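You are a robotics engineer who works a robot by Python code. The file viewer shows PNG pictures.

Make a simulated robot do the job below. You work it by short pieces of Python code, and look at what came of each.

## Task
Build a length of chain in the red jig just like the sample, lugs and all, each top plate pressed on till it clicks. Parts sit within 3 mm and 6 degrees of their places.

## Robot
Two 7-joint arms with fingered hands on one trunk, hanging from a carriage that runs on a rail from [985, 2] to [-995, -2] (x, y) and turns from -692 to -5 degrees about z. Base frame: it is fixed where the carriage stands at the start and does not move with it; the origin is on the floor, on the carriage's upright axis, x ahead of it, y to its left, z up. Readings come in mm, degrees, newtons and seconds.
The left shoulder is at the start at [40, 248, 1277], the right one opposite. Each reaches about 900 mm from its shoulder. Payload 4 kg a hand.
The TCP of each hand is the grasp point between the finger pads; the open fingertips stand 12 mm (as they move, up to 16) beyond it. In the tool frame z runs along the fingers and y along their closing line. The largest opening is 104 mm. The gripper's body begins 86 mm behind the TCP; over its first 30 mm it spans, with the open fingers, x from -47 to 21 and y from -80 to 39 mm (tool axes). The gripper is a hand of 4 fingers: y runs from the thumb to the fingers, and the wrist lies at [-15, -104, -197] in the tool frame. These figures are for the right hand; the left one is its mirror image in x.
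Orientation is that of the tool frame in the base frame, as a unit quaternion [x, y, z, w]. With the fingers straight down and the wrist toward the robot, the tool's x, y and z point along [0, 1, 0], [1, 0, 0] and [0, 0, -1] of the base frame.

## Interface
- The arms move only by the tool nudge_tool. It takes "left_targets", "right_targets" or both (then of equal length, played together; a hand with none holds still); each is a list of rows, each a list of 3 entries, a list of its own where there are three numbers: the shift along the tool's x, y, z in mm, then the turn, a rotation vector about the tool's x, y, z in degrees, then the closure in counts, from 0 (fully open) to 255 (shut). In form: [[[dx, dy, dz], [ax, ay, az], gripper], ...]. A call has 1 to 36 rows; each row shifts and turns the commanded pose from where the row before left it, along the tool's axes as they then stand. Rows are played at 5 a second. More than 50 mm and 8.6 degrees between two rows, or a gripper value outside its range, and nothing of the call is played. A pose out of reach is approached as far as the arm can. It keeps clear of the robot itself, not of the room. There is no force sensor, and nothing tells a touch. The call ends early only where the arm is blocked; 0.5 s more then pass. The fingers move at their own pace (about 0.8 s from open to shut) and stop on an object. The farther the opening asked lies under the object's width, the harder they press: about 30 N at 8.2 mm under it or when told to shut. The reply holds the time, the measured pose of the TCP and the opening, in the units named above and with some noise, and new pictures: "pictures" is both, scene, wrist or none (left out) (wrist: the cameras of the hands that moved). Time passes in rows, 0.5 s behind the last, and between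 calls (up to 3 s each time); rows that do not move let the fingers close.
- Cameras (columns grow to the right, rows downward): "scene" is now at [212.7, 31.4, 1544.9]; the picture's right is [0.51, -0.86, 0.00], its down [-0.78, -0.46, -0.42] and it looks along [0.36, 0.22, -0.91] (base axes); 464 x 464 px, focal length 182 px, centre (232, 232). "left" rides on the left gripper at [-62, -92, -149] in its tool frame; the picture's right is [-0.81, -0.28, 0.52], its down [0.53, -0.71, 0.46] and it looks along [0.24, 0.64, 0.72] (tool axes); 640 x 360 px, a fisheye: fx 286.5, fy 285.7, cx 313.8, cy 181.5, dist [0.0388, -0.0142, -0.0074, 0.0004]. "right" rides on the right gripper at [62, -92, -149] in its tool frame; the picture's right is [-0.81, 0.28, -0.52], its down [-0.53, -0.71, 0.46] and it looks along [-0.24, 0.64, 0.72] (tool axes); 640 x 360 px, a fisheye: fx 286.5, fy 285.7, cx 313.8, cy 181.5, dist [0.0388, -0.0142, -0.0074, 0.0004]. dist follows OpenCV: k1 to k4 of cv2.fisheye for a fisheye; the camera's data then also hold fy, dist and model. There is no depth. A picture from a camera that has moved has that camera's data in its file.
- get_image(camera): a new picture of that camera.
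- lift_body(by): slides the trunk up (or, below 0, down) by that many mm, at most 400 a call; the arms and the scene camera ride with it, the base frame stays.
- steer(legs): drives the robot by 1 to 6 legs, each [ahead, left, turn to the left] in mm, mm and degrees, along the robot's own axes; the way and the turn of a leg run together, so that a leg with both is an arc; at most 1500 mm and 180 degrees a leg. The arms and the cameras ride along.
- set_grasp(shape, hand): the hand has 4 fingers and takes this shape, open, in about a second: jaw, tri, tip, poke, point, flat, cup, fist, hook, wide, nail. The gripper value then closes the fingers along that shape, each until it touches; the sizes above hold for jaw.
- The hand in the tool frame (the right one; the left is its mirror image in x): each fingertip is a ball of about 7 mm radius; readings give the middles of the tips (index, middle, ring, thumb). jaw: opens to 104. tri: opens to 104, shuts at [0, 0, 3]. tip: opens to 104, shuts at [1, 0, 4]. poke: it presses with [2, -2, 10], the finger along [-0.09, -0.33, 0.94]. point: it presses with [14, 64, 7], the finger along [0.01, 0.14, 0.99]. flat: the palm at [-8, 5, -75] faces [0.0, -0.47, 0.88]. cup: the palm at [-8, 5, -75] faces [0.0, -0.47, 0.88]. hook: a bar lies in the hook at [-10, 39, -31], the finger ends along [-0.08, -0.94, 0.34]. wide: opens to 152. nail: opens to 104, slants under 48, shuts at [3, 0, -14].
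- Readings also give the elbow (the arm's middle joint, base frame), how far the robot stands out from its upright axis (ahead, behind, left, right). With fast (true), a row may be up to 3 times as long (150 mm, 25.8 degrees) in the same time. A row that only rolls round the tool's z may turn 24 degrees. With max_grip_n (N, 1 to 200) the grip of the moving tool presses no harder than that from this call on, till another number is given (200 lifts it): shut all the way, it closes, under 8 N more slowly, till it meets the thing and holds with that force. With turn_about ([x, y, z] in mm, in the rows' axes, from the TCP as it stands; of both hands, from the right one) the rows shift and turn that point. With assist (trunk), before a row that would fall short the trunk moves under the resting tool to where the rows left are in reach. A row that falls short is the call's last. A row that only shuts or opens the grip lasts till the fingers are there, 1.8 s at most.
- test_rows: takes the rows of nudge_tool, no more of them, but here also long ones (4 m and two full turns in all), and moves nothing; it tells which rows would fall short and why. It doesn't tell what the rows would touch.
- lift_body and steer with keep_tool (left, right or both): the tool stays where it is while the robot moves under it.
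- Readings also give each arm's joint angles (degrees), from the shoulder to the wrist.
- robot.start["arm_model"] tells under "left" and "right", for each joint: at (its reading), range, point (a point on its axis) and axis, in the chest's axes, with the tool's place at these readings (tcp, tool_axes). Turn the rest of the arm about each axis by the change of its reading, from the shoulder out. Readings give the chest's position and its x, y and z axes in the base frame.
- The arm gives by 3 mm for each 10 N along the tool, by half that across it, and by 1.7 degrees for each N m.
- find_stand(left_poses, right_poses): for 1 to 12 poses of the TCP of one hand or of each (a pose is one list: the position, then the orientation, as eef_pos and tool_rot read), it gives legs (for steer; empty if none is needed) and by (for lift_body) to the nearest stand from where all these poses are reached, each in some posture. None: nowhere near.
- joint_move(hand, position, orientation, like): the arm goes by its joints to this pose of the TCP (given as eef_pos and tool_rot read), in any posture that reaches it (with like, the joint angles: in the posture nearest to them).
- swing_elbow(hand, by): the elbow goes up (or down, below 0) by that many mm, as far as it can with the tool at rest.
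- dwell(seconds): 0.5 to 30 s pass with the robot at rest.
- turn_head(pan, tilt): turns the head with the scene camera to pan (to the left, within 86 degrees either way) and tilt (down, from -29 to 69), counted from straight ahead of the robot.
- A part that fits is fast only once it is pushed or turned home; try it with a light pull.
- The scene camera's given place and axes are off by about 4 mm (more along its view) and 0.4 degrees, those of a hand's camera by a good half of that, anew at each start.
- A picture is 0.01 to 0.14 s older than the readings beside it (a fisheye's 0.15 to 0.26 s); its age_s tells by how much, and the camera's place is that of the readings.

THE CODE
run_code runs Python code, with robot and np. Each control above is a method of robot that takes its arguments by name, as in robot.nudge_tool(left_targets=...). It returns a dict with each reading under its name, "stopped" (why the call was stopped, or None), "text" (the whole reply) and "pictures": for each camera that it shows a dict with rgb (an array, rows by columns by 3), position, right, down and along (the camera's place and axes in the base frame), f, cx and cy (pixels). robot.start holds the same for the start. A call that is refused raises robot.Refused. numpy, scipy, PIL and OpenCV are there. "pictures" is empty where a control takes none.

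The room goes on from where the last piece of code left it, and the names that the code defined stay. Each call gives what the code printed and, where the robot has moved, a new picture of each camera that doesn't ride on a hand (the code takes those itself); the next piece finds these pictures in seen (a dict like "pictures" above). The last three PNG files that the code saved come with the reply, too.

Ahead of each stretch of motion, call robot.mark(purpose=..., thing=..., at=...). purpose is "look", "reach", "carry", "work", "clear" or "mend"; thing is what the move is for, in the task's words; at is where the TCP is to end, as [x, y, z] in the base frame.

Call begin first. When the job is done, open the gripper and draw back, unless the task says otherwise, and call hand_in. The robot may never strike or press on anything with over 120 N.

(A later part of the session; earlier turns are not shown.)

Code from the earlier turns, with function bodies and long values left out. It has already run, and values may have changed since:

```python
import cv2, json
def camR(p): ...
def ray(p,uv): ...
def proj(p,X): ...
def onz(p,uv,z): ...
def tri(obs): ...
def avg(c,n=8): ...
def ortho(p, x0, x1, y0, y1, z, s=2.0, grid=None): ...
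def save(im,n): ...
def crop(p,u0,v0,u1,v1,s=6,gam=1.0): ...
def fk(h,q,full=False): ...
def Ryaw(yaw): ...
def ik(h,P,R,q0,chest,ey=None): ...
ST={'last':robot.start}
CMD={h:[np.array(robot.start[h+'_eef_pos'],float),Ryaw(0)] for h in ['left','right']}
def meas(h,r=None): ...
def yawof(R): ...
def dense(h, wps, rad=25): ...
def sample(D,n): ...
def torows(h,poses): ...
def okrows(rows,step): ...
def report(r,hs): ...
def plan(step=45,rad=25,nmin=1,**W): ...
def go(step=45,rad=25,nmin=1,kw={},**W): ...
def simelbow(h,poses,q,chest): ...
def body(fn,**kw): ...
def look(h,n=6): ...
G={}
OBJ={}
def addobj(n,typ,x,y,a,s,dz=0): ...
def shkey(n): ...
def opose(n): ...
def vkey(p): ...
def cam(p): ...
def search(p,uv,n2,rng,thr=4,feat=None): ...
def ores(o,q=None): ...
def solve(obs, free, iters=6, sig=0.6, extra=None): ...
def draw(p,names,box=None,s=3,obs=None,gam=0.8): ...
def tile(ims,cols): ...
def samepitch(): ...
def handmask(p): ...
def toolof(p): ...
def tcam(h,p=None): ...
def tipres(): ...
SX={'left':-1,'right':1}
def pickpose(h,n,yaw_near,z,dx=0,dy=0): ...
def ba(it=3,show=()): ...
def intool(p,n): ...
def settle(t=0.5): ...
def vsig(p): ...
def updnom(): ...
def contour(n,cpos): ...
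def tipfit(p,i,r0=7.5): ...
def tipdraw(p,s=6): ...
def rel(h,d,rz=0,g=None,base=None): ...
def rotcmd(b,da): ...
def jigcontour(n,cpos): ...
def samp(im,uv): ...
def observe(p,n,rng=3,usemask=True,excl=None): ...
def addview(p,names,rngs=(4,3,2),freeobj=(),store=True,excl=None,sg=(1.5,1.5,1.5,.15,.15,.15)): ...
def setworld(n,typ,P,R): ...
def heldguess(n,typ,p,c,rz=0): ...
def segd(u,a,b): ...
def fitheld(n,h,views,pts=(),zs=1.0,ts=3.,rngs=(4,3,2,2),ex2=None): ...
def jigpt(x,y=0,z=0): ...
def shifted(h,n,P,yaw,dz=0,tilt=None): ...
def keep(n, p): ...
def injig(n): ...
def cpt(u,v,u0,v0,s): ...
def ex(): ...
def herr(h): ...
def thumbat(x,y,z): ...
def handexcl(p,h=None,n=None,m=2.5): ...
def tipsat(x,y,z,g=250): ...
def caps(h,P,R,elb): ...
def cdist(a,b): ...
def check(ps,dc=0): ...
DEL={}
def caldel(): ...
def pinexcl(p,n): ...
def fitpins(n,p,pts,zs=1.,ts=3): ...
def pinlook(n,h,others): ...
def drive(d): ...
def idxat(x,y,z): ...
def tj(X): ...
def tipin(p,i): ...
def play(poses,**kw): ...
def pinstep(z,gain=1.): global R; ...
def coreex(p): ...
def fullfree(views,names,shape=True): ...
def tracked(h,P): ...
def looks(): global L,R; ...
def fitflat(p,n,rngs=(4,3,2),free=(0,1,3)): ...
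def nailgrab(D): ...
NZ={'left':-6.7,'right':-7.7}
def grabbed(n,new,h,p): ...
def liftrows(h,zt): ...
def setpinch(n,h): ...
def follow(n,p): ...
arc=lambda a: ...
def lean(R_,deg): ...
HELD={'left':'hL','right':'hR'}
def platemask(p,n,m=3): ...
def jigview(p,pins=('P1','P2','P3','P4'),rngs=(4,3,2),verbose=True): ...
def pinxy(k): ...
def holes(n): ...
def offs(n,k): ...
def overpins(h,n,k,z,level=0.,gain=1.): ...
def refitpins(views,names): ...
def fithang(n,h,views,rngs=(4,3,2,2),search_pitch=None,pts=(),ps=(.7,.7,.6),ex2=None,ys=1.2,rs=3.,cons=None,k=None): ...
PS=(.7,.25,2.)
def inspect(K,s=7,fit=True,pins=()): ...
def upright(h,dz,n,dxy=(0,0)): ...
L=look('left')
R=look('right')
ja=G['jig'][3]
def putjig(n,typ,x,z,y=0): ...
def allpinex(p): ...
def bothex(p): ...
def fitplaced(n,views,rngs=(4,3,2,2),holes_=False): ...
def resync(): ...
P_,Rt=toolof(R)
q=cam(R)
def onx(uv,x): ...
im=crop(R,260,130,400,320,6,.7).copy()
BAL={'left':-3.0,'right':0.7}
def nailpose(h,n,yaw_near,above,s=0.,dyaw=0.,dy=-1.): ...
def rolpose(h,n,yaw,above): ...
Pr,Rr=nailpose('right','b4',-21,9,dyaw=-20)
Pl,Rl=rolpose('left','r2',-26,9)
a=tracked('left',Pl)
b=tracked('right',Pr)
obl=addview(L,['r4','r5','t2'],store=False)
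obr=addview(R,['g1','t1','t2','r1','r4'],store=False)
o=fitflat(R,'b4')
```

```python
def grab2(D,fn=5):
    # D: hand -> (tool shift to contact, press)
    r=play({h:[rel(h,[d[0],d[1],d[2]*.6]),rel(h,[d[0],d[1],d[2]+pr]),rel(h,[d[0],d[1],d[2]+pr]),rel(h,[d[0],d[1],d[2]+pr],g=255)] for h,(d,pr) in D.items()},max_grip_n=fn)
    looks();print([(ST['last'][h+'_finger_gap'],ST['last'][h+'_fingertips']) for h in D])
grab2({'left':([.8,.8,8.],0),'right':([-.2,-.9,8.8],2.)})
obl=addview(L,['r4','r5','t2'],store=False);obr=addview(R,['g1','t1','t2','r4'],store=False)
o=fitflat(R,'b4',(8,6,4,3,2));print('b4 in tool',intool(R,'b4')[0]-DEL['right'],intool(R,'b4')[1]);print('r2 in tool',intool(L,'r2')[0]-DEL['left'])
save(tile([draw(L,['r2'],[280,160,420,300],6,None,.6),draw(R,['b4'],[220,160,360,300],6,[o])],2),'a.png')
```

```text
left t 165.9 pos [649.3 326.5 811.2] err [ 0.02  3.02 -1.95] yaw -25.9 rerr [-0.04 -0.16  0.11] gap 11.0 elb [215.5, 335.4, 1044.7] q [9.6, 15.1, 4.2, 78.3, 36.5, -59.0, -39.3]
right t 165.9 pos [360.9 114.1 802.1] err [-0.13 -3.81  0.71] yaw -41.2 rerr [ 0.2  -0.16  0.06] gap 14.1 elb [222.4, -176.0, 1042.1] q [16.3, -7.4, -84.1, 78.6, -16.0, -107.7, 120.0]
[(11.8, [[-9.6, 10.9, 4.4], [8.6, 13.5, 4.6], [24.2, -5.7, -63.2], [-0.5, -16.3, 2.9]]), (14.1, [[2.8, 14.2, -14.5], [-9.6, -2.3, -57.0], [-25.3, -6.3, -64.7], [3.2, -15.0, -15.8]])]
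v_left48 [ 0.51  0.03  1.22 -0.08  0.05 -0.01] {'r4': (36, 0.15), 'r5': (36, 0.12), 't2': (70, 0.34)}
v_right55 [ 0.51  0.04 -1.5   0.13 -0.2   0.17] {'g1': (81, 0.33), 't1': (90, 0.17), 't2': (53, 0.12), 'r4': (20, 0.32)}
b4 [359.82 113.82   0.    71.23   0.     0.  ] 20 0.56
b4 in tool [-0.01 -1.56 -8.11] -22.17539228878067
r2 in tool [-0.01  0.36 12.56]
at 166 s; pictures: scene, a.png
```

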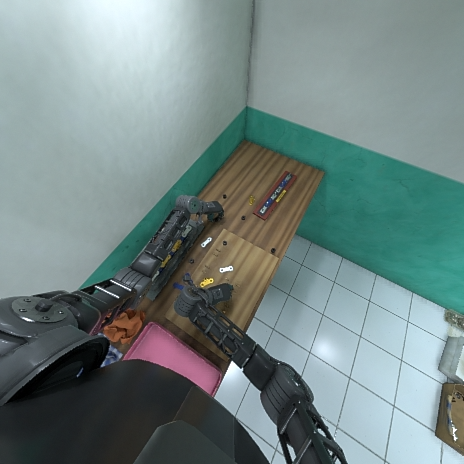

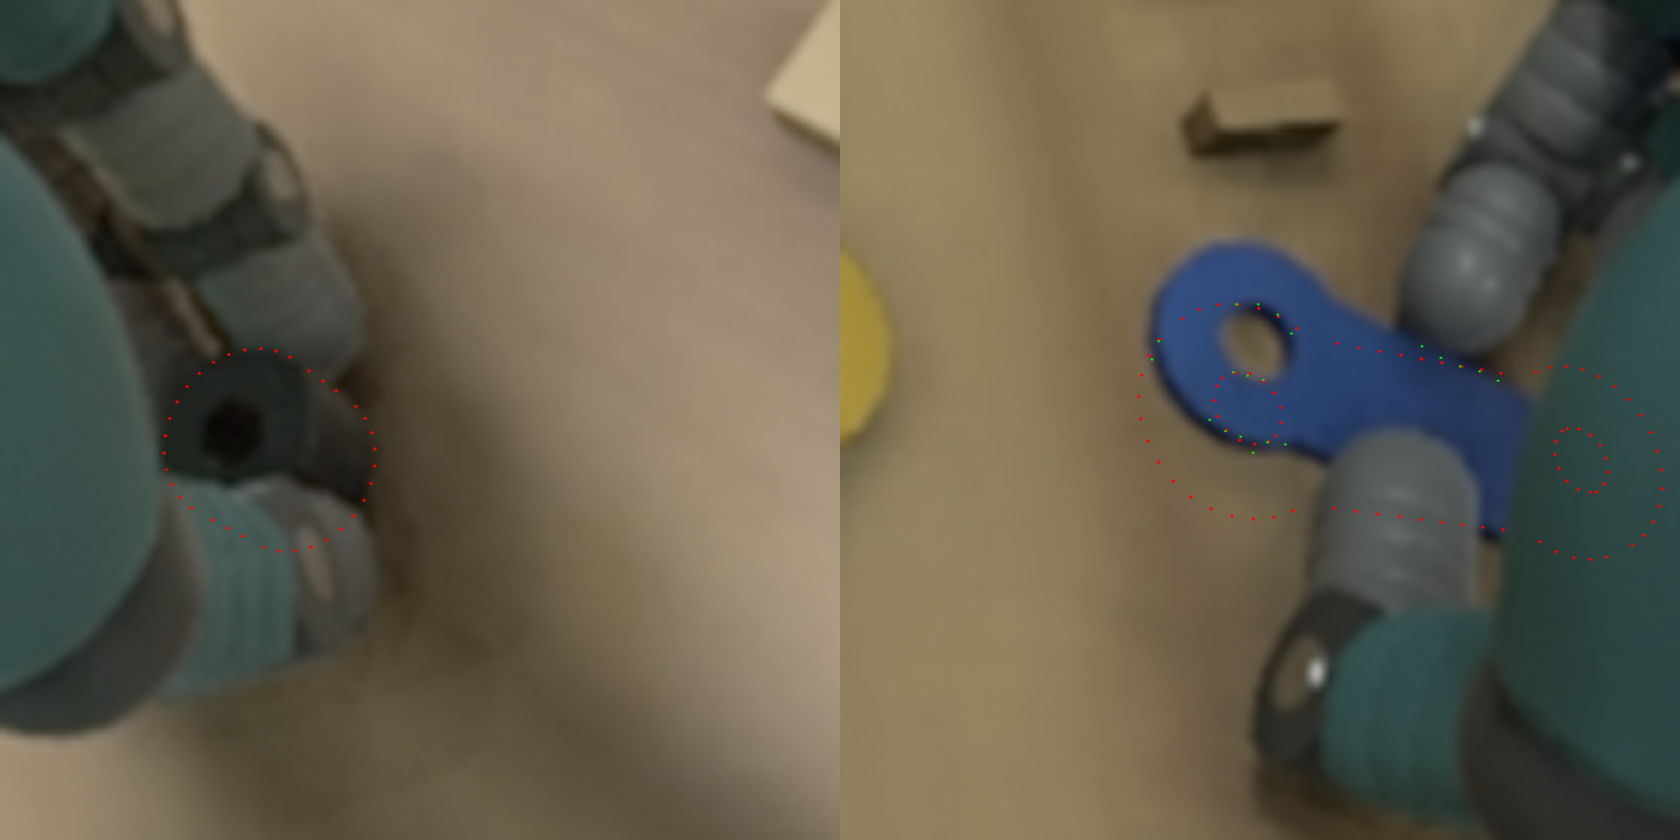

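```python
G['b4'][3]=50
o=fitflat(R,'b4',(5,4,3,2));print('b4 in tool',intool(R,'b4')[0]-DEL['right'],intool(R,'b4')[1])
save(tile([crop(L,285,195,365,275,10,.45),draw(R,['b4'],[240,180,340,280],8,[o])],2),'a.png')
```

```text
b4 [361.06 113.37   0.    54.78   0.     0.  ] 41 0.16
b4 in tool [ 0.46 -0.34 -8.1 ] -5.727397947998497
at 166 s; pictures: a.png
```

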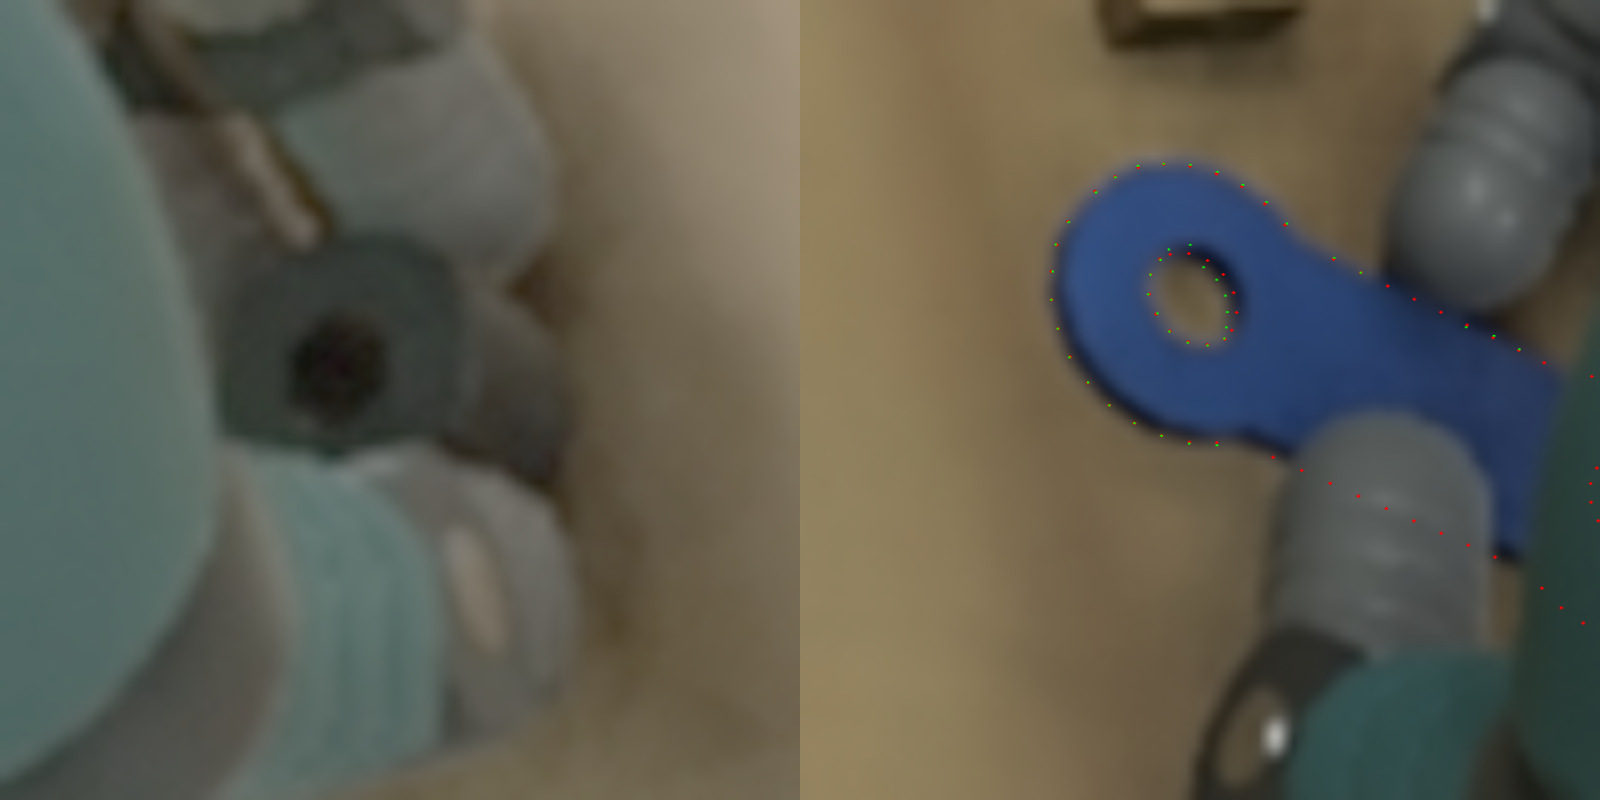

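```python
def holecentre(p,guess,rad=5.5):
    # centre of the dark bore in the roller's top
    im=p['rgb'].mean(2);u=np.array(guess,float)
    for it in range(4):
        s=4;g=np.arange(-9,9.01,1/s);X,Y=np.meshgrid(g,g);v=cv2.remap(im.astype(np.float32),(X+u[0]).astype(np.float32),(Y+u[1]).astype(np.float32),cv2.INTER_CUBIC)
        rr=np.hypot(X,Y);lo=np.percentile(v[rr<rad],10);hi=np.percentile(v[(rr>rad+.5)&(rr<rad+2.5)],40);w=np.clip((hi-v)/(hi-lo)-.3,0,.4)*(rr<rad+1.5)
        u=u+[(w*X).sum()/w.sum(),(w*Y).sum()/w.sum()]
    return u,np.sqrt(w.sum()/.4/np.pi)/s
u,rr=holecentre(L,cpt(338,368,285,195,10));X=onz(cam(L),u,812.6);G['r2'][:2]=X[:2];print(u,rr,X,'in tool',intool(L,'r2')[0]-DEL['left'])
grabbed('r2','hL','left',L);grabbed('b4','hR','right',R)
def setpinch(n,h):
    c,Ro=OBJ[n]['tool'];t=np.array([BAL[h]+DEL[h][0],c[1],c[2]-1.2]);s=Ro.T@(t-c);OBJ[n]['pinch']=(np.array([s[0],0,1.2]),c+Ro@[s[0],0,1.2]);print(n,'pinch at',s)
setpinch('hR','right');HELD.update(left='hL',right='hR')
robot.mark(purpose='carry',thing='blue plate and roller',at=jigpt(0,0,30).tolist())
play({'left':liftrows('left',872),'right':liftrows('right',862)})
looks();print([(ST['last'][h+'_finger_gap'],ST['last'][h+'_fingertips']) for h in CMD])
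obl=addview(L,['r4','r5','t2'],store=False);obr=addview(R,['g1','t1','t2','r4','r1'],store=False)
follow('hL',L);follow('hR',R)
o=fithang('hR','right',[R],search_pitch=range(-40,41,4),ps=PS,ys=6)
print(holecentre(L,u))
save(tile([draw(L,['hL'],[285,195,365,275],10,None,.45),draw(R,['hR'],[240,180,340,280],8,o)],2),'a.png')
```

```text
[318.21 231.63] 5.1658263 [649.03 325.67 812.6 ] in tool [ 0.96  0.93 12.56]
hR pinch at [ 0.23 -0.02  1.2 ]
left t 168.1 pos [649.3 327.2 874.9] err [0.02 3.72 2.9 ] yaw -25.9 rerr [-0.04 -0.16  0.11] gap 9.6 elb [209.9, 345.2, 1049.4] q [9.6, 16.9, 4.7, 87.8, 35.6, -67.2, -33.6]
right t 168.1 pos [360.  114.1 860.5] err [-1.03 -3.81 -1.5 ] yaw -41.1 rerr [0.27 0.25 0.21] gap 12.8 elb [207.6, -173.7, 1039.0] q [12.7, -7.4, -78.8, 88.5, -23.2, -115.0, 111.1]
[(9.6, [[-9.0, 11.0, 5.0], [8.8, 11.7, 3.7], [25.2, -4.9, -63.8], [-0.5, -16.3, 2.9]]), (12.8, [[3.4, 12.7, -13.6], [-9.2, -1.9, -57.4], [-24.9, -4.9, -63.9], [3.3, -15.6, -15.3]])]
v_left49 [ 0.1   0.17  0.64 -0.05 -0.05 -0.01] {'r4': (36, 0.11), 'r5': (36, 0.12), 't2': (81, 0.32)}
v_right56 [-0.34 -0.49 -0.03  0.1  -0.22  0.16] {'g1': (81, 0.27), 't1': (90, 0.15), 't2': (90, 0.08), 'r4': (36, 0.15), 'r1': (35, 0.21)}
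hR [358.46 113.07 866.29  53.31   3.27  -0.35] sd [0.29 0.35 0.61 2.01 2.96 1.78] [(40, 0.17)] pinch now [-0.3  -1.35 -7.7 ] y axis [-4.31  0.39]
(array([319.19, 231.4 ]), np.float32(5.4973435))
at 169 s; pictures: scene, a.png
```

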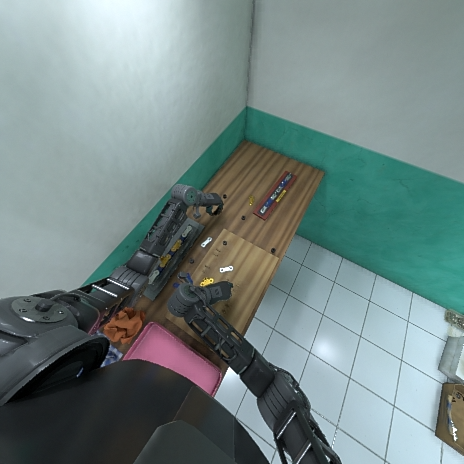

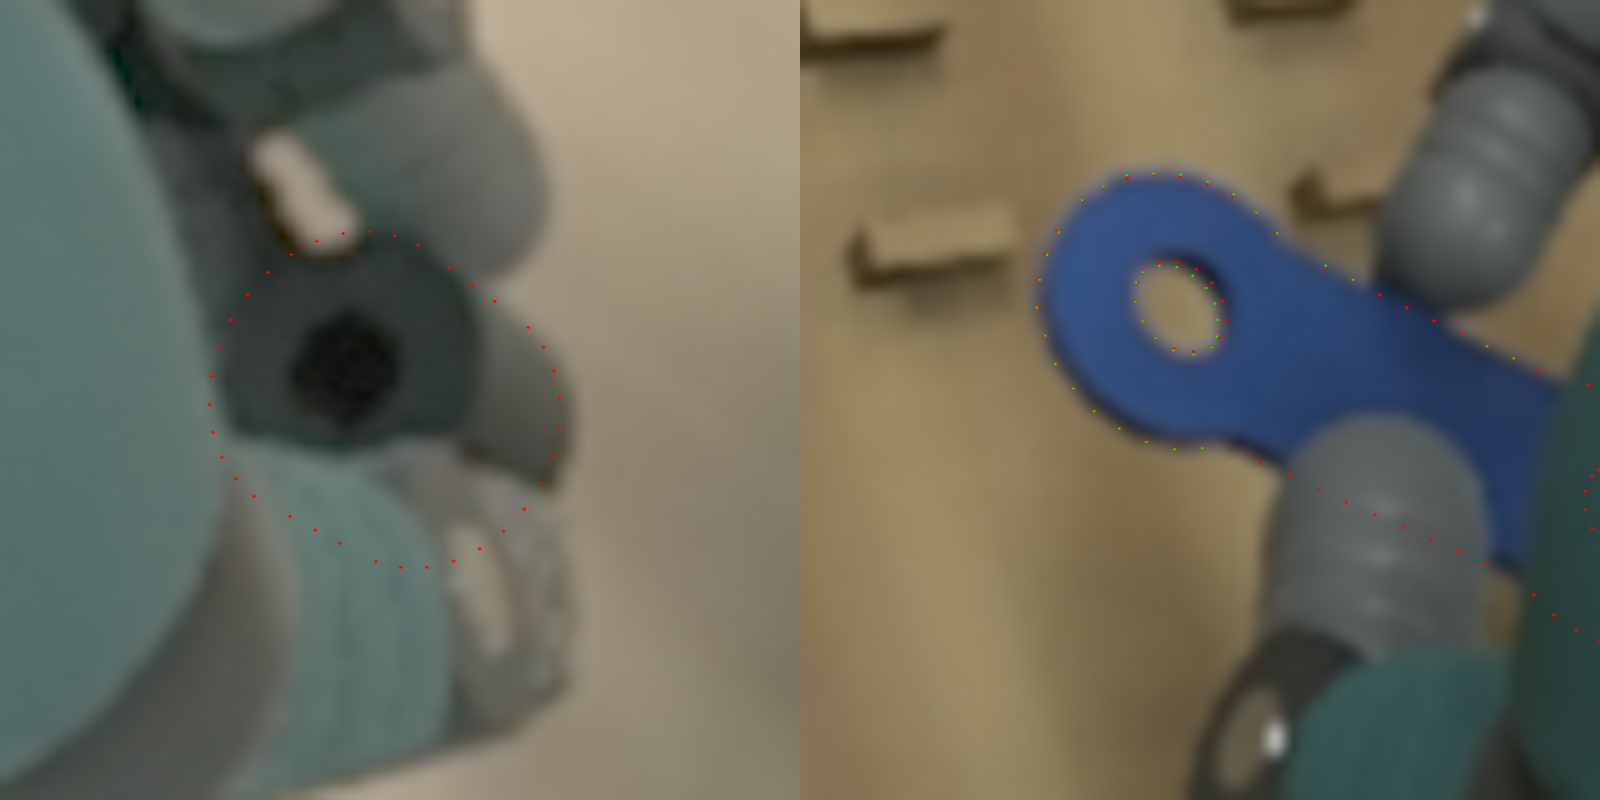

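```python
D=420
def placepose(h,x,z,yaw=None,y=0):
    # TCP pose (upright) that has the held part's centre at jig (x,y,z), plates along the jig
    c,Ro=OBJ[HELD[h]]['tool']
    if yaw is None:
        a=Ro[:,0];sk=(np.degrees(np.arctan2(a[1],a[0]))+90)%180-90;yaw=ja+SX[h]*90+sk
    Rr=Ryaw(yaw);return jigpt(x,y,z)-Rr@c,Rr
Pr,Rr=placepose('right',0,52);Pl,Rl=placepose('left',178,46,ja-88)
print(Pr,yawof(Rr),Pl)
a=tracked('left',Pl)-[D,0,0];b=tracked('right',Pr)-[D,0,0]
ps=plan(36,25,nmin=20,left=[(a,Rl,255)],right=[(b,Rr,255)]);check(ps)
```

```text
[947.84 133.79 859.18] 80.54526508881837 [1125.2   116.71  872.27]
left q [ 46.   4. -18.  39.  53. -81. -90.] elb [384.0, 260.0, 1141.0] max elbow y 344.0 ikerr 0.0
right q [ 55.  11. -92.  78.  66. -39. -13.] elb [397.0, -278.0, 1161.0] max elbow y -176.0 ikerr 0.0
rows 20 clear [ 53.  55.  58.  62.  67.  73.  80.  87.  95. 102. 110. 116. 109. 102.  96.  90.  85.  81.  77.  76.]
every row is in reach
at 169 s; pictures: scene
```

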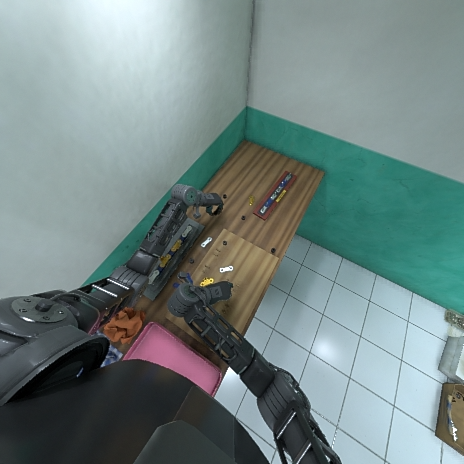

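```python
D=445
Pl,Rl=placepose('left',170,46,ja-88)
a=tracked('left',Pl)-[D,0,0];b=tracked('right',Pr)-[D,0,0]
ps=plan(36,25,nmin=20,left=[(a,Rl,255)],right=[(b,Rr,255)])
robot.mark(purpose='carry',thing='middle lower blue plate and a roller',at=Pr.tolist())
play(ps);assert ST['last']['left_elbow'][1]<410
drive(D);looks()
for p in(L,R): jigview(p,('P1','P2','P3','P4'))
o=fithang('hR','right',[R],search_pitch=range(-40,41,4),ps=PS,ys=6);offs('hR',3)
print(herr('left'),herr('right'),holecentre(L,u))
save(np.vstack([L['rgb'],R['rgb']]),'a.png')
save(tile([draw(L,['hR','P2','P3'],[430,90,590,250],5,None,.7),draw(R,['hR','P2'],[200,160,360,320],5,o)],2),'b.png')
```

```text
left t 172.9 pos [672.2 118.  870. ] err [-0.29  2.88 -0.75] yaw -93.3 rerr [ 0.    0.11 -0.15] gap 9.6 elb [348.9, 290.1, 1108.1] q [37.5, 9.0, -22.6, 54.6, 57.2, -82.9, -83.6]
right t 172.9 pos [504.1 134.1 860.6] err [ 0.08 -4.93 -0.81] yaw 80.7 rerr [0.35 0.09 0.17] gap 12.7 elb [402.0, -289.3, 1174.5] q [58.7, 12.7, -98.2, 83.3, 63.9, -35.7, -5.7]
chest [520.6, 1.2, 1347.0] [648.0, 94.0, 357.0, 358.0]
left t 175.8 pos [1102.3  125.1  870.1] err [ 0.37  2.92 -0.65] yaw -92.7 rerr [ 0.    0.11 -0.1 ] gap 9.6 elb [778.6, 291.3, 1110.8] q [37.6, 9.0, -22.6, 54.5, 57.2, -82.8, -83.6]
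right t 175.8 pos [932.7 139.6 862. ] err [-0.56 -4.97  0.59] yaw 81.2 rerr [0.35 0.09 0.11] gap 12.7 elb [837.4, -287.2, 1175.5] q [58.6, 12.7, -98.2, 83.4, 63.7, -35.8, -5.5]
v_left50 [ 0.24 -1.56  0.06 -0.04  0.01  0.02] sd [0.43 0.39 0.51] {'jig': (66, 0.08), 'P2': (28, 0.13), 'P3': (33, 0.65), 'P4': (33, 0.49)}
v_right57 [-1.24 -0.4  -0.84 -0.02  0.05  0.05] sd [0.32 0.36 0.26] {'jig': (115, 0.08), 'P1': (34, 0.14), 'P2': (33, 0.67), 'P4': (24, 0.19)}
hR [931.72 137.76 868.41 174.88   4.3    0.99] sd [0.35 0.24 0.61 2.05 2.94 1.81] [(40, 0.21)] pinch now [ 0.03 -1.31 -8.28] y axis [-3.53 -1.36]
hR holes minus pin tips [-15.62   4.57  25.41] [-17.03   5.29  28.41]
[ 0.12  1.54 -0.63] [-1.62 -5.42 -0.09] (array([319.11, 231.47]), np.float32(5.415142))
at 176 s; pictures: scene, a.png, b.png
```

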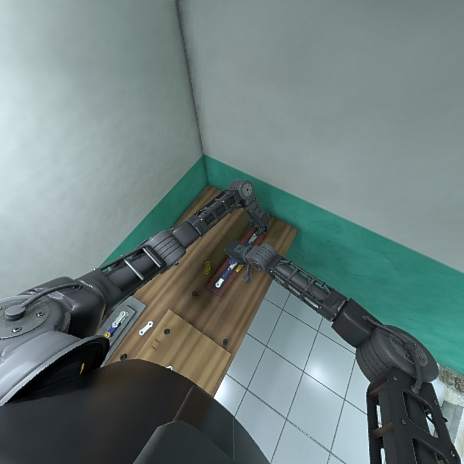

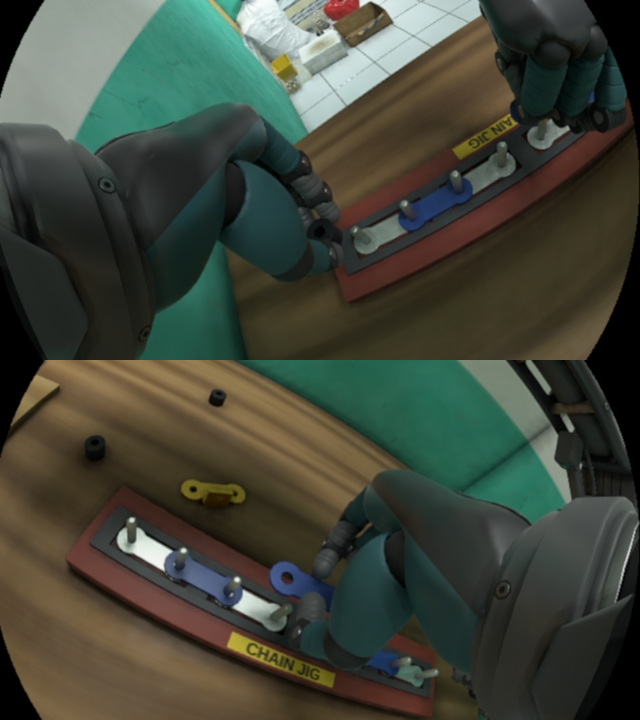

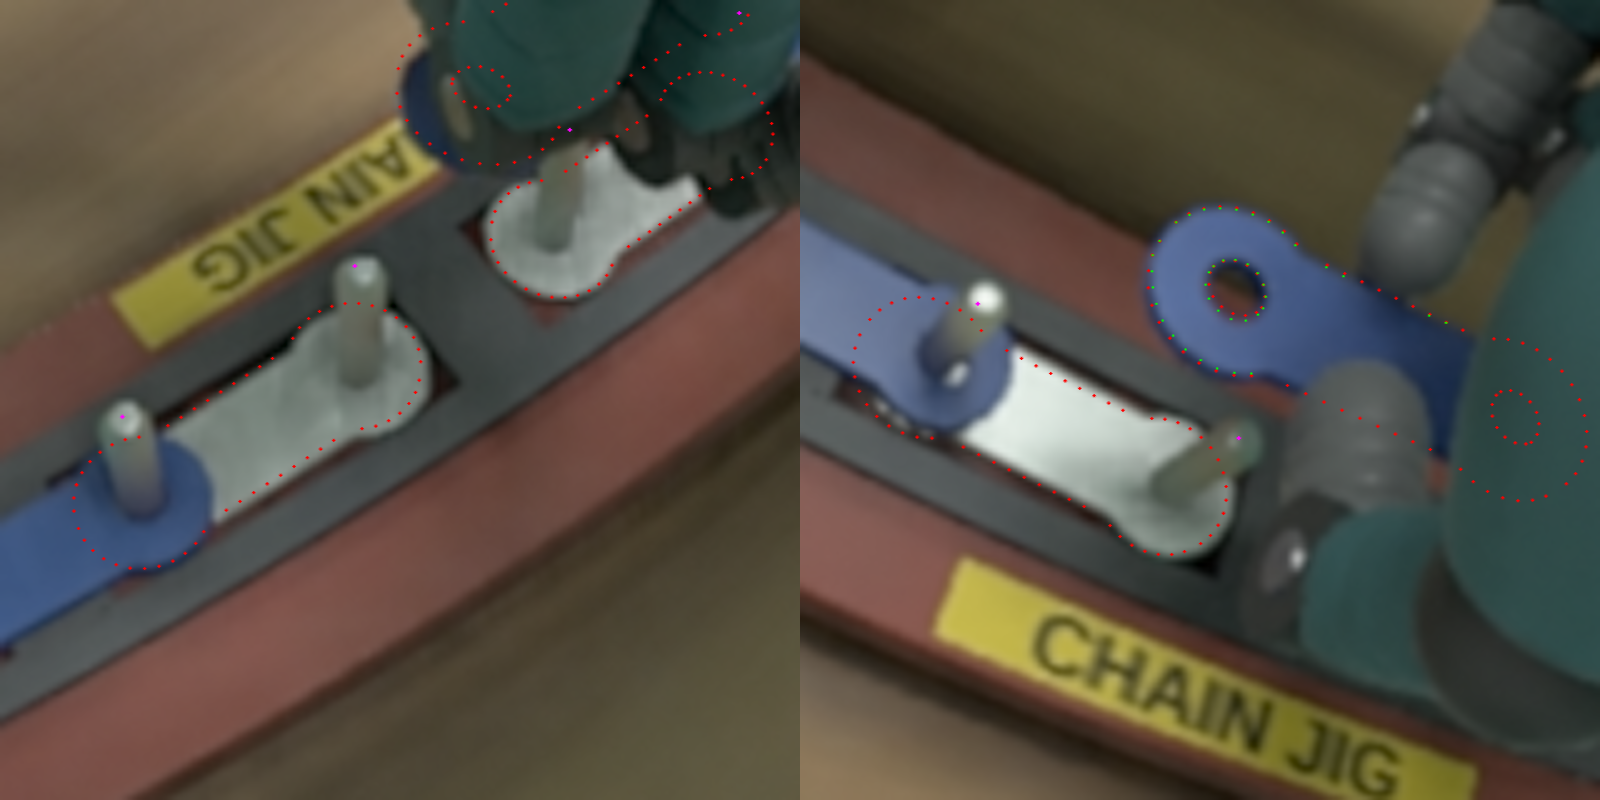

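```python
for i in range(2): refitpins([L,R],('P1','P2','P3','P4'))
print([tj(pinxy(k))[:2].round(2).tolist() for k in range(8)], np.linalg.norm(pinxy(3)-pinxy(4)))
follow('hR',R);follow('hL',L)
Pn,Rn=overpins('right','hR',3,6)
Pl,Rl=placepose('left',182,22,ja-88);a=tracked('left',Pl)
go(14,10,left=[(a+[0,0,14],Rl,255),(a,Rl,255)],right=[(Pn+[0,0,10],Rn,255),(Pn,Rn,255)])
def insp2(h,k,pins,ys=6,s=7):
    looks();n=HELD[h];oh='left' if h=='right' else 'right';V={'left':L,'right':R}
    for p in(L,R): jigview(p,pins)
    if HELD[oh]: follow(HELD[oh],V[oh])
    follow(n,V[h]);o=fithang(n,h,[V[h]],k=k,ps=PS,ys=ys);offs(n,k);print('tcp',tj(toolof(V[h])[0]),'gap',ST['last'][h+'_finger_gap'])
    ims=[]
    for p in(L,R):
        c=proj(cam(p),opose(n)[0]).round().astype(int);c=np.clip(c,[60,55],[580,305]);ims.append(draw(p,[n]+['P%d'%(j//2+1) for j in(k,k+1)],[c[0]-60,c[1]-55,c[0]+60,c[1]+55],s,o,.7))
    save(tile(ims,2),'a.png');return o
o=insp2('right',3,('P1','P2','P3','P4'))
```

```text
P1 [-120.11    0.96] 0.25
P2 [-40.43   0.11] -1.79
P3 [40.11  0.06] 0.46
P4 [120.56  -0.08] -0.85
P1 [-120.14    0.97] 0.27
P2 [-40.3   0.2] -2.14
P3 [40.15  0.06] 0.32
P4 [120.71  -0.11] -0.76
[[-140.14, 0.88], [-100.14, 1.06], [-60.29, 0.94], [-20.32, -0.55], [20.15, -0.05], [60.15, 0.17], [100.71, 0.16], [140.71, -0.37]] 40.46884105865729
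left t 177.6 pos [1128.9  115.9  850.3] err [0.   1.03 1.5 ] yaw -93.3 rerr [-0.11  0.23 -0.15] gap 8.8 elb [814.2, 260.1, 1141.9] q [46.7, 3.9, -22.8, 34.0, 57.4, -77.4, -92.5]
right t 177.6 pos [949.3 136.  840.1] err [-0.21 -2.98 -0.3 ] yaw 81.6 rerr [ 0.36  0.2  -0.12] gap 12.7 elb [832.5, -273.5, 1167.5] q [57.4, 11.1, -98.2, 77.0, 69.4, -33.6, -13.6]
v_left51 [-0.28 -0.3   2.06 -0.04  0.01  0.02] sd [0.37 0.35 0.37] {'jig': (70, 0.13), 'P2': (9, 0.57), 'P3': (32, 0.12), 'P4': (35, 0.13)}
v_right58 [-0.08  0.23 -0.05  0.01  0.01 -0.04] sd [0.29 0.32 0.24] {'jig': (100, 0.11), 'P1': (33, 0.13), 'P2': (32, 0.23), 'P4': (26, 0.25)}
hR [948.91 133.39 846.95 174.34   4.81   2.63] sd [0.33 0.24 0.6  2.14 3.04 1.78] [(40, 0.16)] pinch now [-0.11 -1.33 -8.02] y axis [-2.39 -2.9 ]
hR holes minus pin tips [0.99 1.78 3.77] [0.38 0.94 7.13]
tcp [ 0.23  2.49 26.41] gap 12.7
at 178 s; pictures: scene, a.png
```

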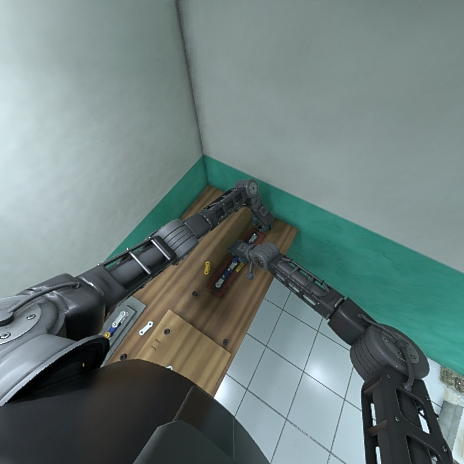

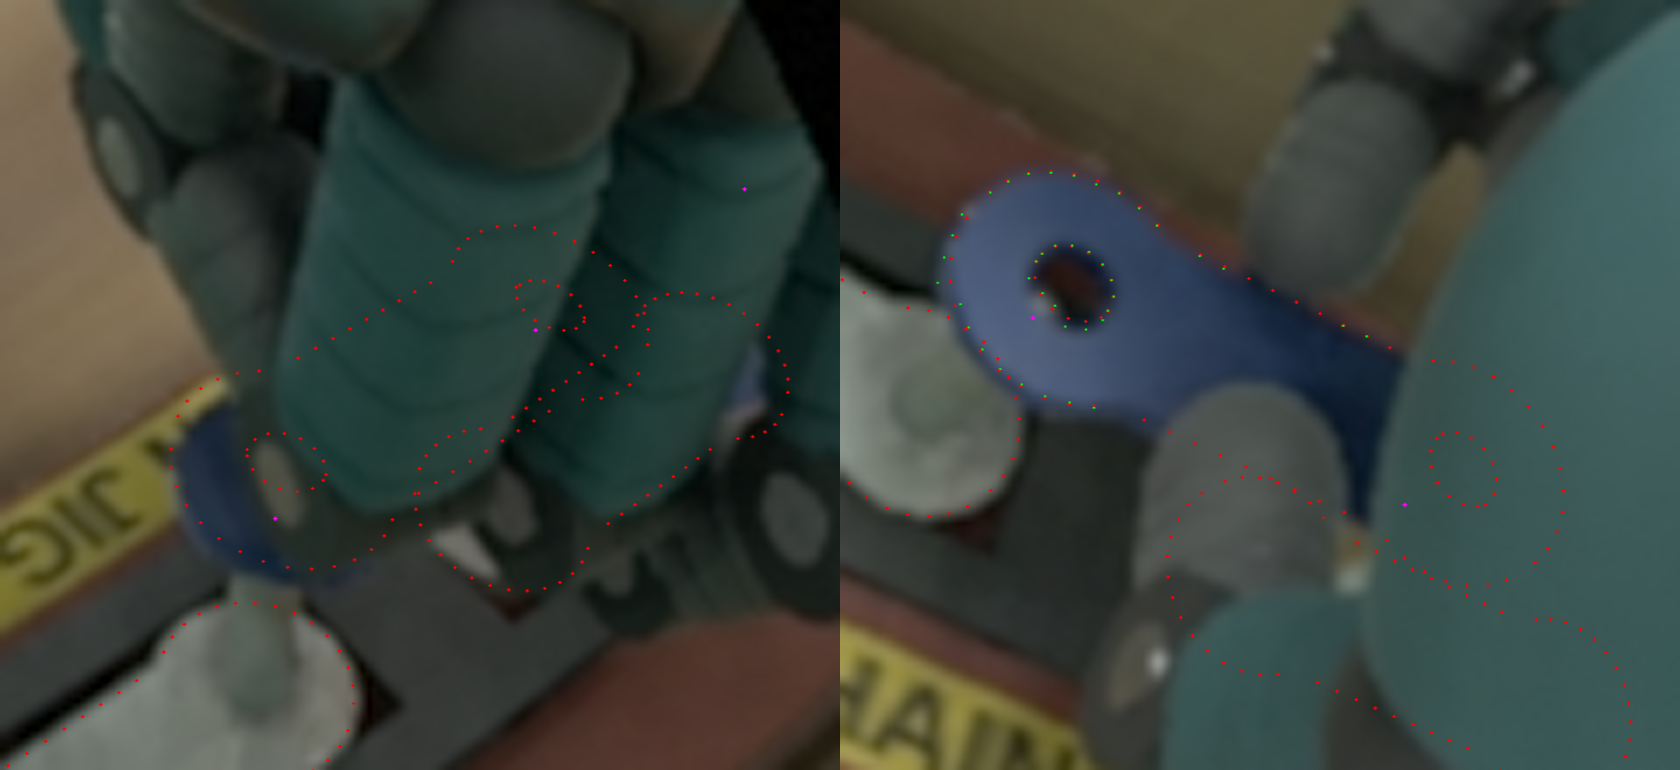

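```python
def isblue(c): return (c[:,2]>c[:,0]*1.35+3)&(c[:,2]>c[:,1]*1.2)
def obscol(p,n,rng,test,excl=None,outtest=None):
    o=observe(p,n,rng,False,excl)
    if not o: return None
    a=samp(p['rgb'],o['uv']-2.2*o['n2']);b=samp(p['rgb'],o['uv']+2.2*o['n2']);k=test(a)&~test(b)
    if outtest: k&=outtest(b)
    if k.sum()<3: return None
    for f in('M','uv','n2','T'): o[f]=o[f][k]
    return o
def notfinger(c): return (c.sum(1)>150)
def stereo(n,h,k,test=isblue,ys=6,rngs=(3,2,2),out=notfinger,s=7):
    V={'left':L,'right':R};p=V[h];p2=V['left' if h=='right' else 'right'];P_,Rt=toolof(p);s_obj,s_tool=OBJ[n]['pinch'];Xp=P_+Rt@s_tool
    def extra():
        C_,Ro=opose(n);yv=np.degrees(Rt.T@Ro[:,1]);return np.concatenate([Rt.T@(C_+Ro@s_obj-Xp)/np.array(PS),[yv[0]/ys,yv[2]/3.]])
    for rng in rngs:
        E=[handexcl(p,h,n)];q=cam(p)
        for i,a in enumerate(holes(n)):
            t=pinxy(k+i)
            if a[2]<t[2]-1: E.append(lambda X,uv,T,a=a,t=t:segd(uv,proj(q,t),proj(q,[t[0],t[1],min(a[2]+2.5,t[2])]))<3.3*286/np.linalg.norm(t-q['position'])+2.5)
        ob=[observe(p,n,rng,False,lambda X,uv,T:np.any([e(X,uv,T) for e in E],0)),obscol(p2,n,rng,test,lambda X,uv,T:T==1,out)];ob=[o for o in ob if o]
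        sd=solve(ob,{n:(range(6),None,[10,10,10,10,20,20])},3,extra=extra,sig=.8)
    C_,Ro=opose(n);print(n,G[n],'sd',sd[n],[(len(o['uv']),round(float(np.median(np.abs(ores(o)))),2)) for o in ob],'pinch now',Rt.T@(C_+Ro@s_obj-P_),'y axis',np.degrees(Rt.T@Ro[:,1])[[0,2]])
    keep(n,p);offs(n,k);ims=[]
    for v in(L,R):
        c=proj(cam(v),opose(n)[0]).round().astype(int);c=np.clip(c,[60,55],[580,305]);ims.append(draw(v,[n]+['P%d'%(j//2+1) for j in(k,k+1)],[c[0]-60,c[1]-55,c[0]+60,c[1]+55],s,ob,.7))
    save(tile(ims,2),'a.png');return ob
ob=stereo('hR','right',3)
```

```text
hR [948.72 133.52 846.68 176.25   1.49   2.75] sd [0.25 0.21 0.43 0.88 1.13 1.59] [(40, 0.19), (7, 0.08)] pinch now [ 0.03 -1.24 -7.77] y axis [-4.44 -3.03]
hR holes minus pin tips [0.73 1.22 4.66] [0.24 1.71 5.7 ]
at 178 s; pictures: a.png
```

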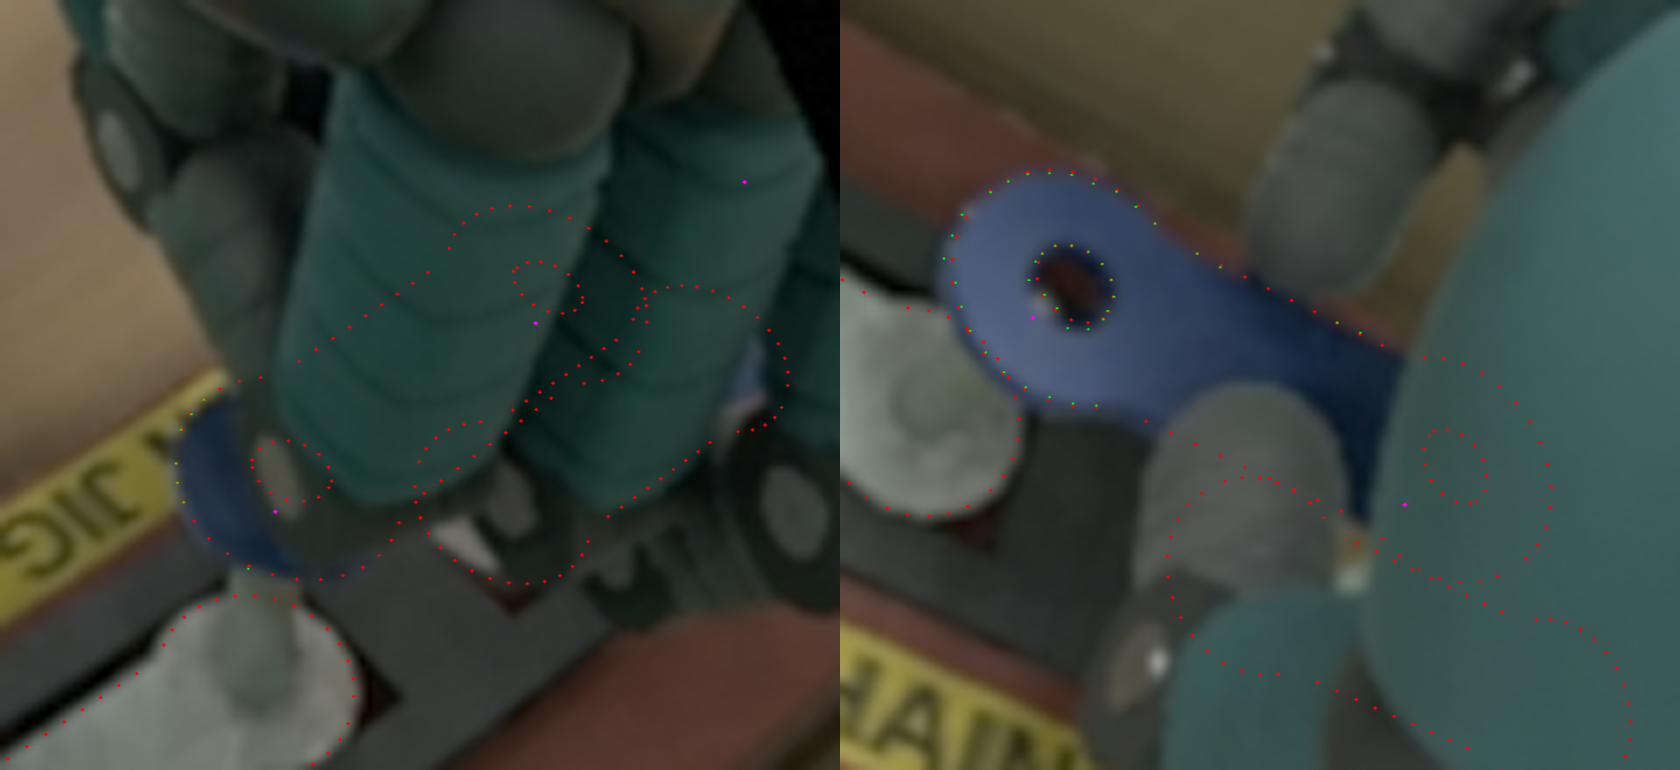

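```python
Pn,Rn=overpins('right','hR',3,0)
play({'right':[(Pn+[0,0,z],Rn,255) for z in(3,2,0,-2,-4)]})
o=insp2('right',3,('P1','P2','P3','P4'));ob=stereo('hR','right',3)
```

```text
right t 179.3 pos [948.2 134.3 831. ] err [-0.76 -3.25 -0.22] yaw 81.3 rerr [0.24 0.1  0.24] gap 12.7 elb [829.7, -276.4, 1165.3] q [56.5, 11.1, -98.3, 76.2, 68.5, -32.9, -13.4]
v_left52 [-0.27 -0.12  2.15 -0.04  0.01 -0.01] sd [0.37 0.35 0.37] {'jig': (68, 0.13), 'P3': (32, 0.19), 'P4': (35, 0.08)}
v_right59 [-0.32 -0.45 -0.85 -0.02 -0.04 -0.02] sd [0.29 0.31 0.24] {'jig': (93, 0.12), 'P1': (34, 0.16), 'P2': (27, 0.31), 'P4': (26, 0.24)}
hR [947.82 131.42 837.5  172.94  14.33   1.29] sd [0.31 0.25 0.62 2.54 3.5  2.48] [(25, 0.15)] pinch now [ 0.03 -1.33 -7.73] y axis [-1.4  -1.59]
hR holes minus pin tips [ 0.64  0.19 -8.95] [-1.09 -1.59  0.95]
tcp [-0.72  0.41 17.19] gap 12.4
hR [947.72 131.44 837.65 172.84  15.04   1.33] sd [0.28 0.24 0.58 1.9  2.05 2.47] [(25, 0.13), (3, 0.32)] pinch now [ 0.14 -1.33 -7.87] y axis [-1.28 -1.62]
hR holes minus pin tips [ 0.6   0.22 -9.03] [-1.25 -1.61  1.34]
at 180 s; pictures: scene, a.png
```

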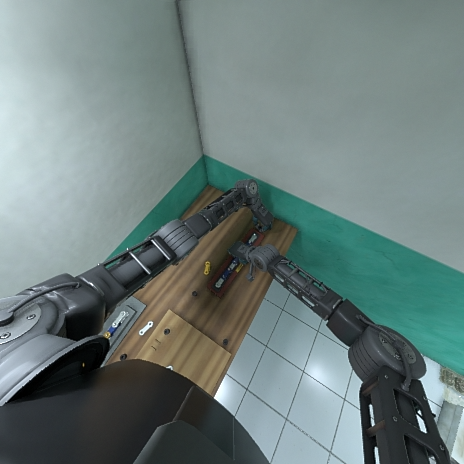

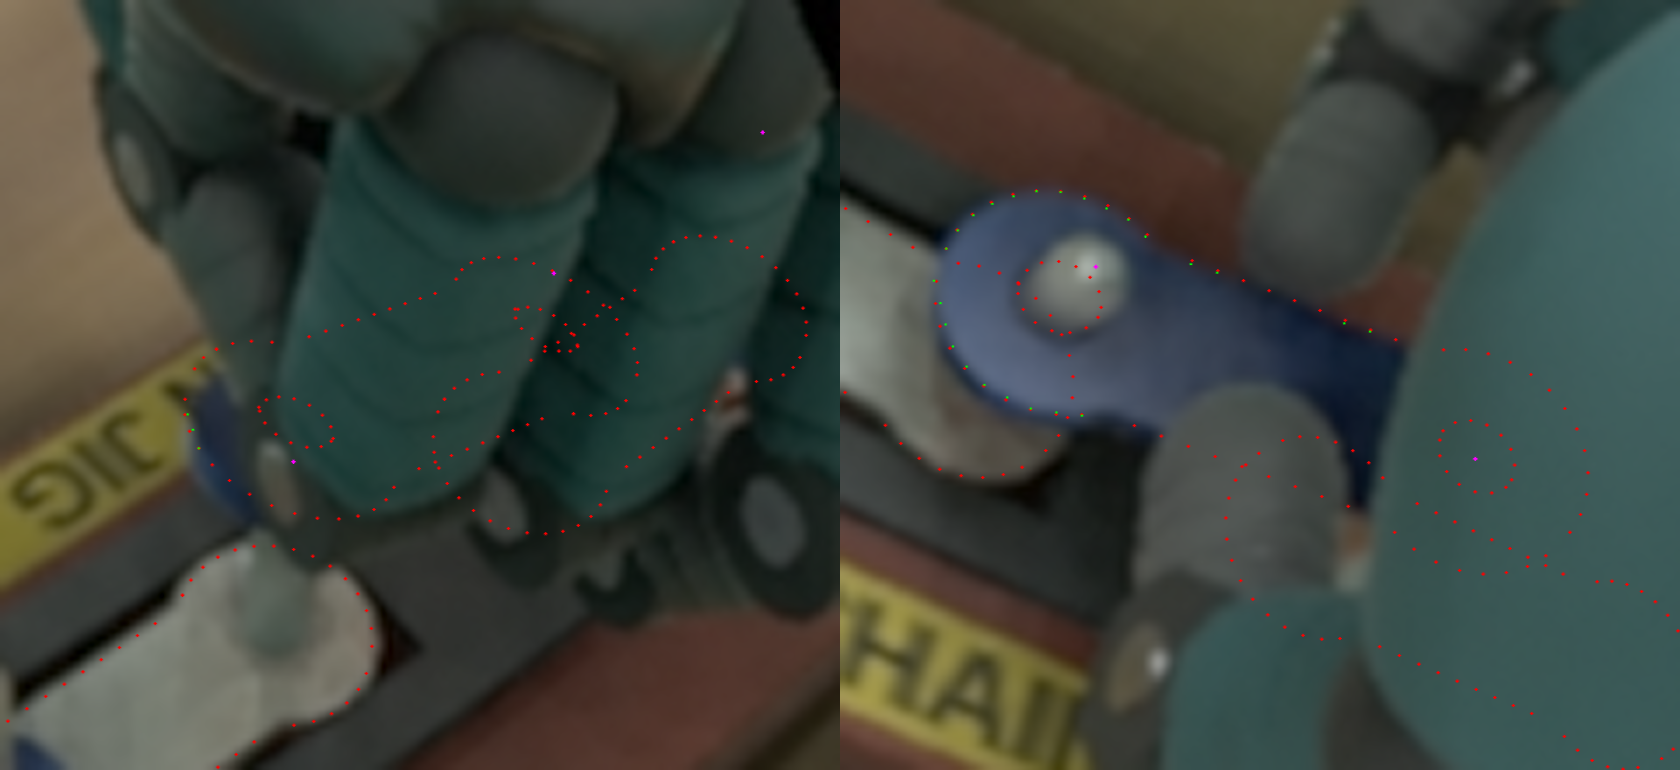

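```python
ob=stereo('hR','right',3,out=None,rngs=(4,3,2))
save(tile([draw(L,['hR','P3'],[475,115,525,175],14,ob,.6),crop(L,475,115,525,175,14,.5)],2),'b.png')
```

```text
hR [947.71 131.46 837.68 173.47  14.23   1.57] sd [0.29 0.24 0.58 1.89 2.08 2.43] [(25, 0.17), (5, 0.59)] pinch now [ 0.15 -1.32 -7.91] y axis [-1.86 -1.87]
hR holes minus pin tips [ 0.51  0.03 -8.73] [-1.19 -1.39  1.1 ]
at 180 s; pictures: a.png, b.png
```

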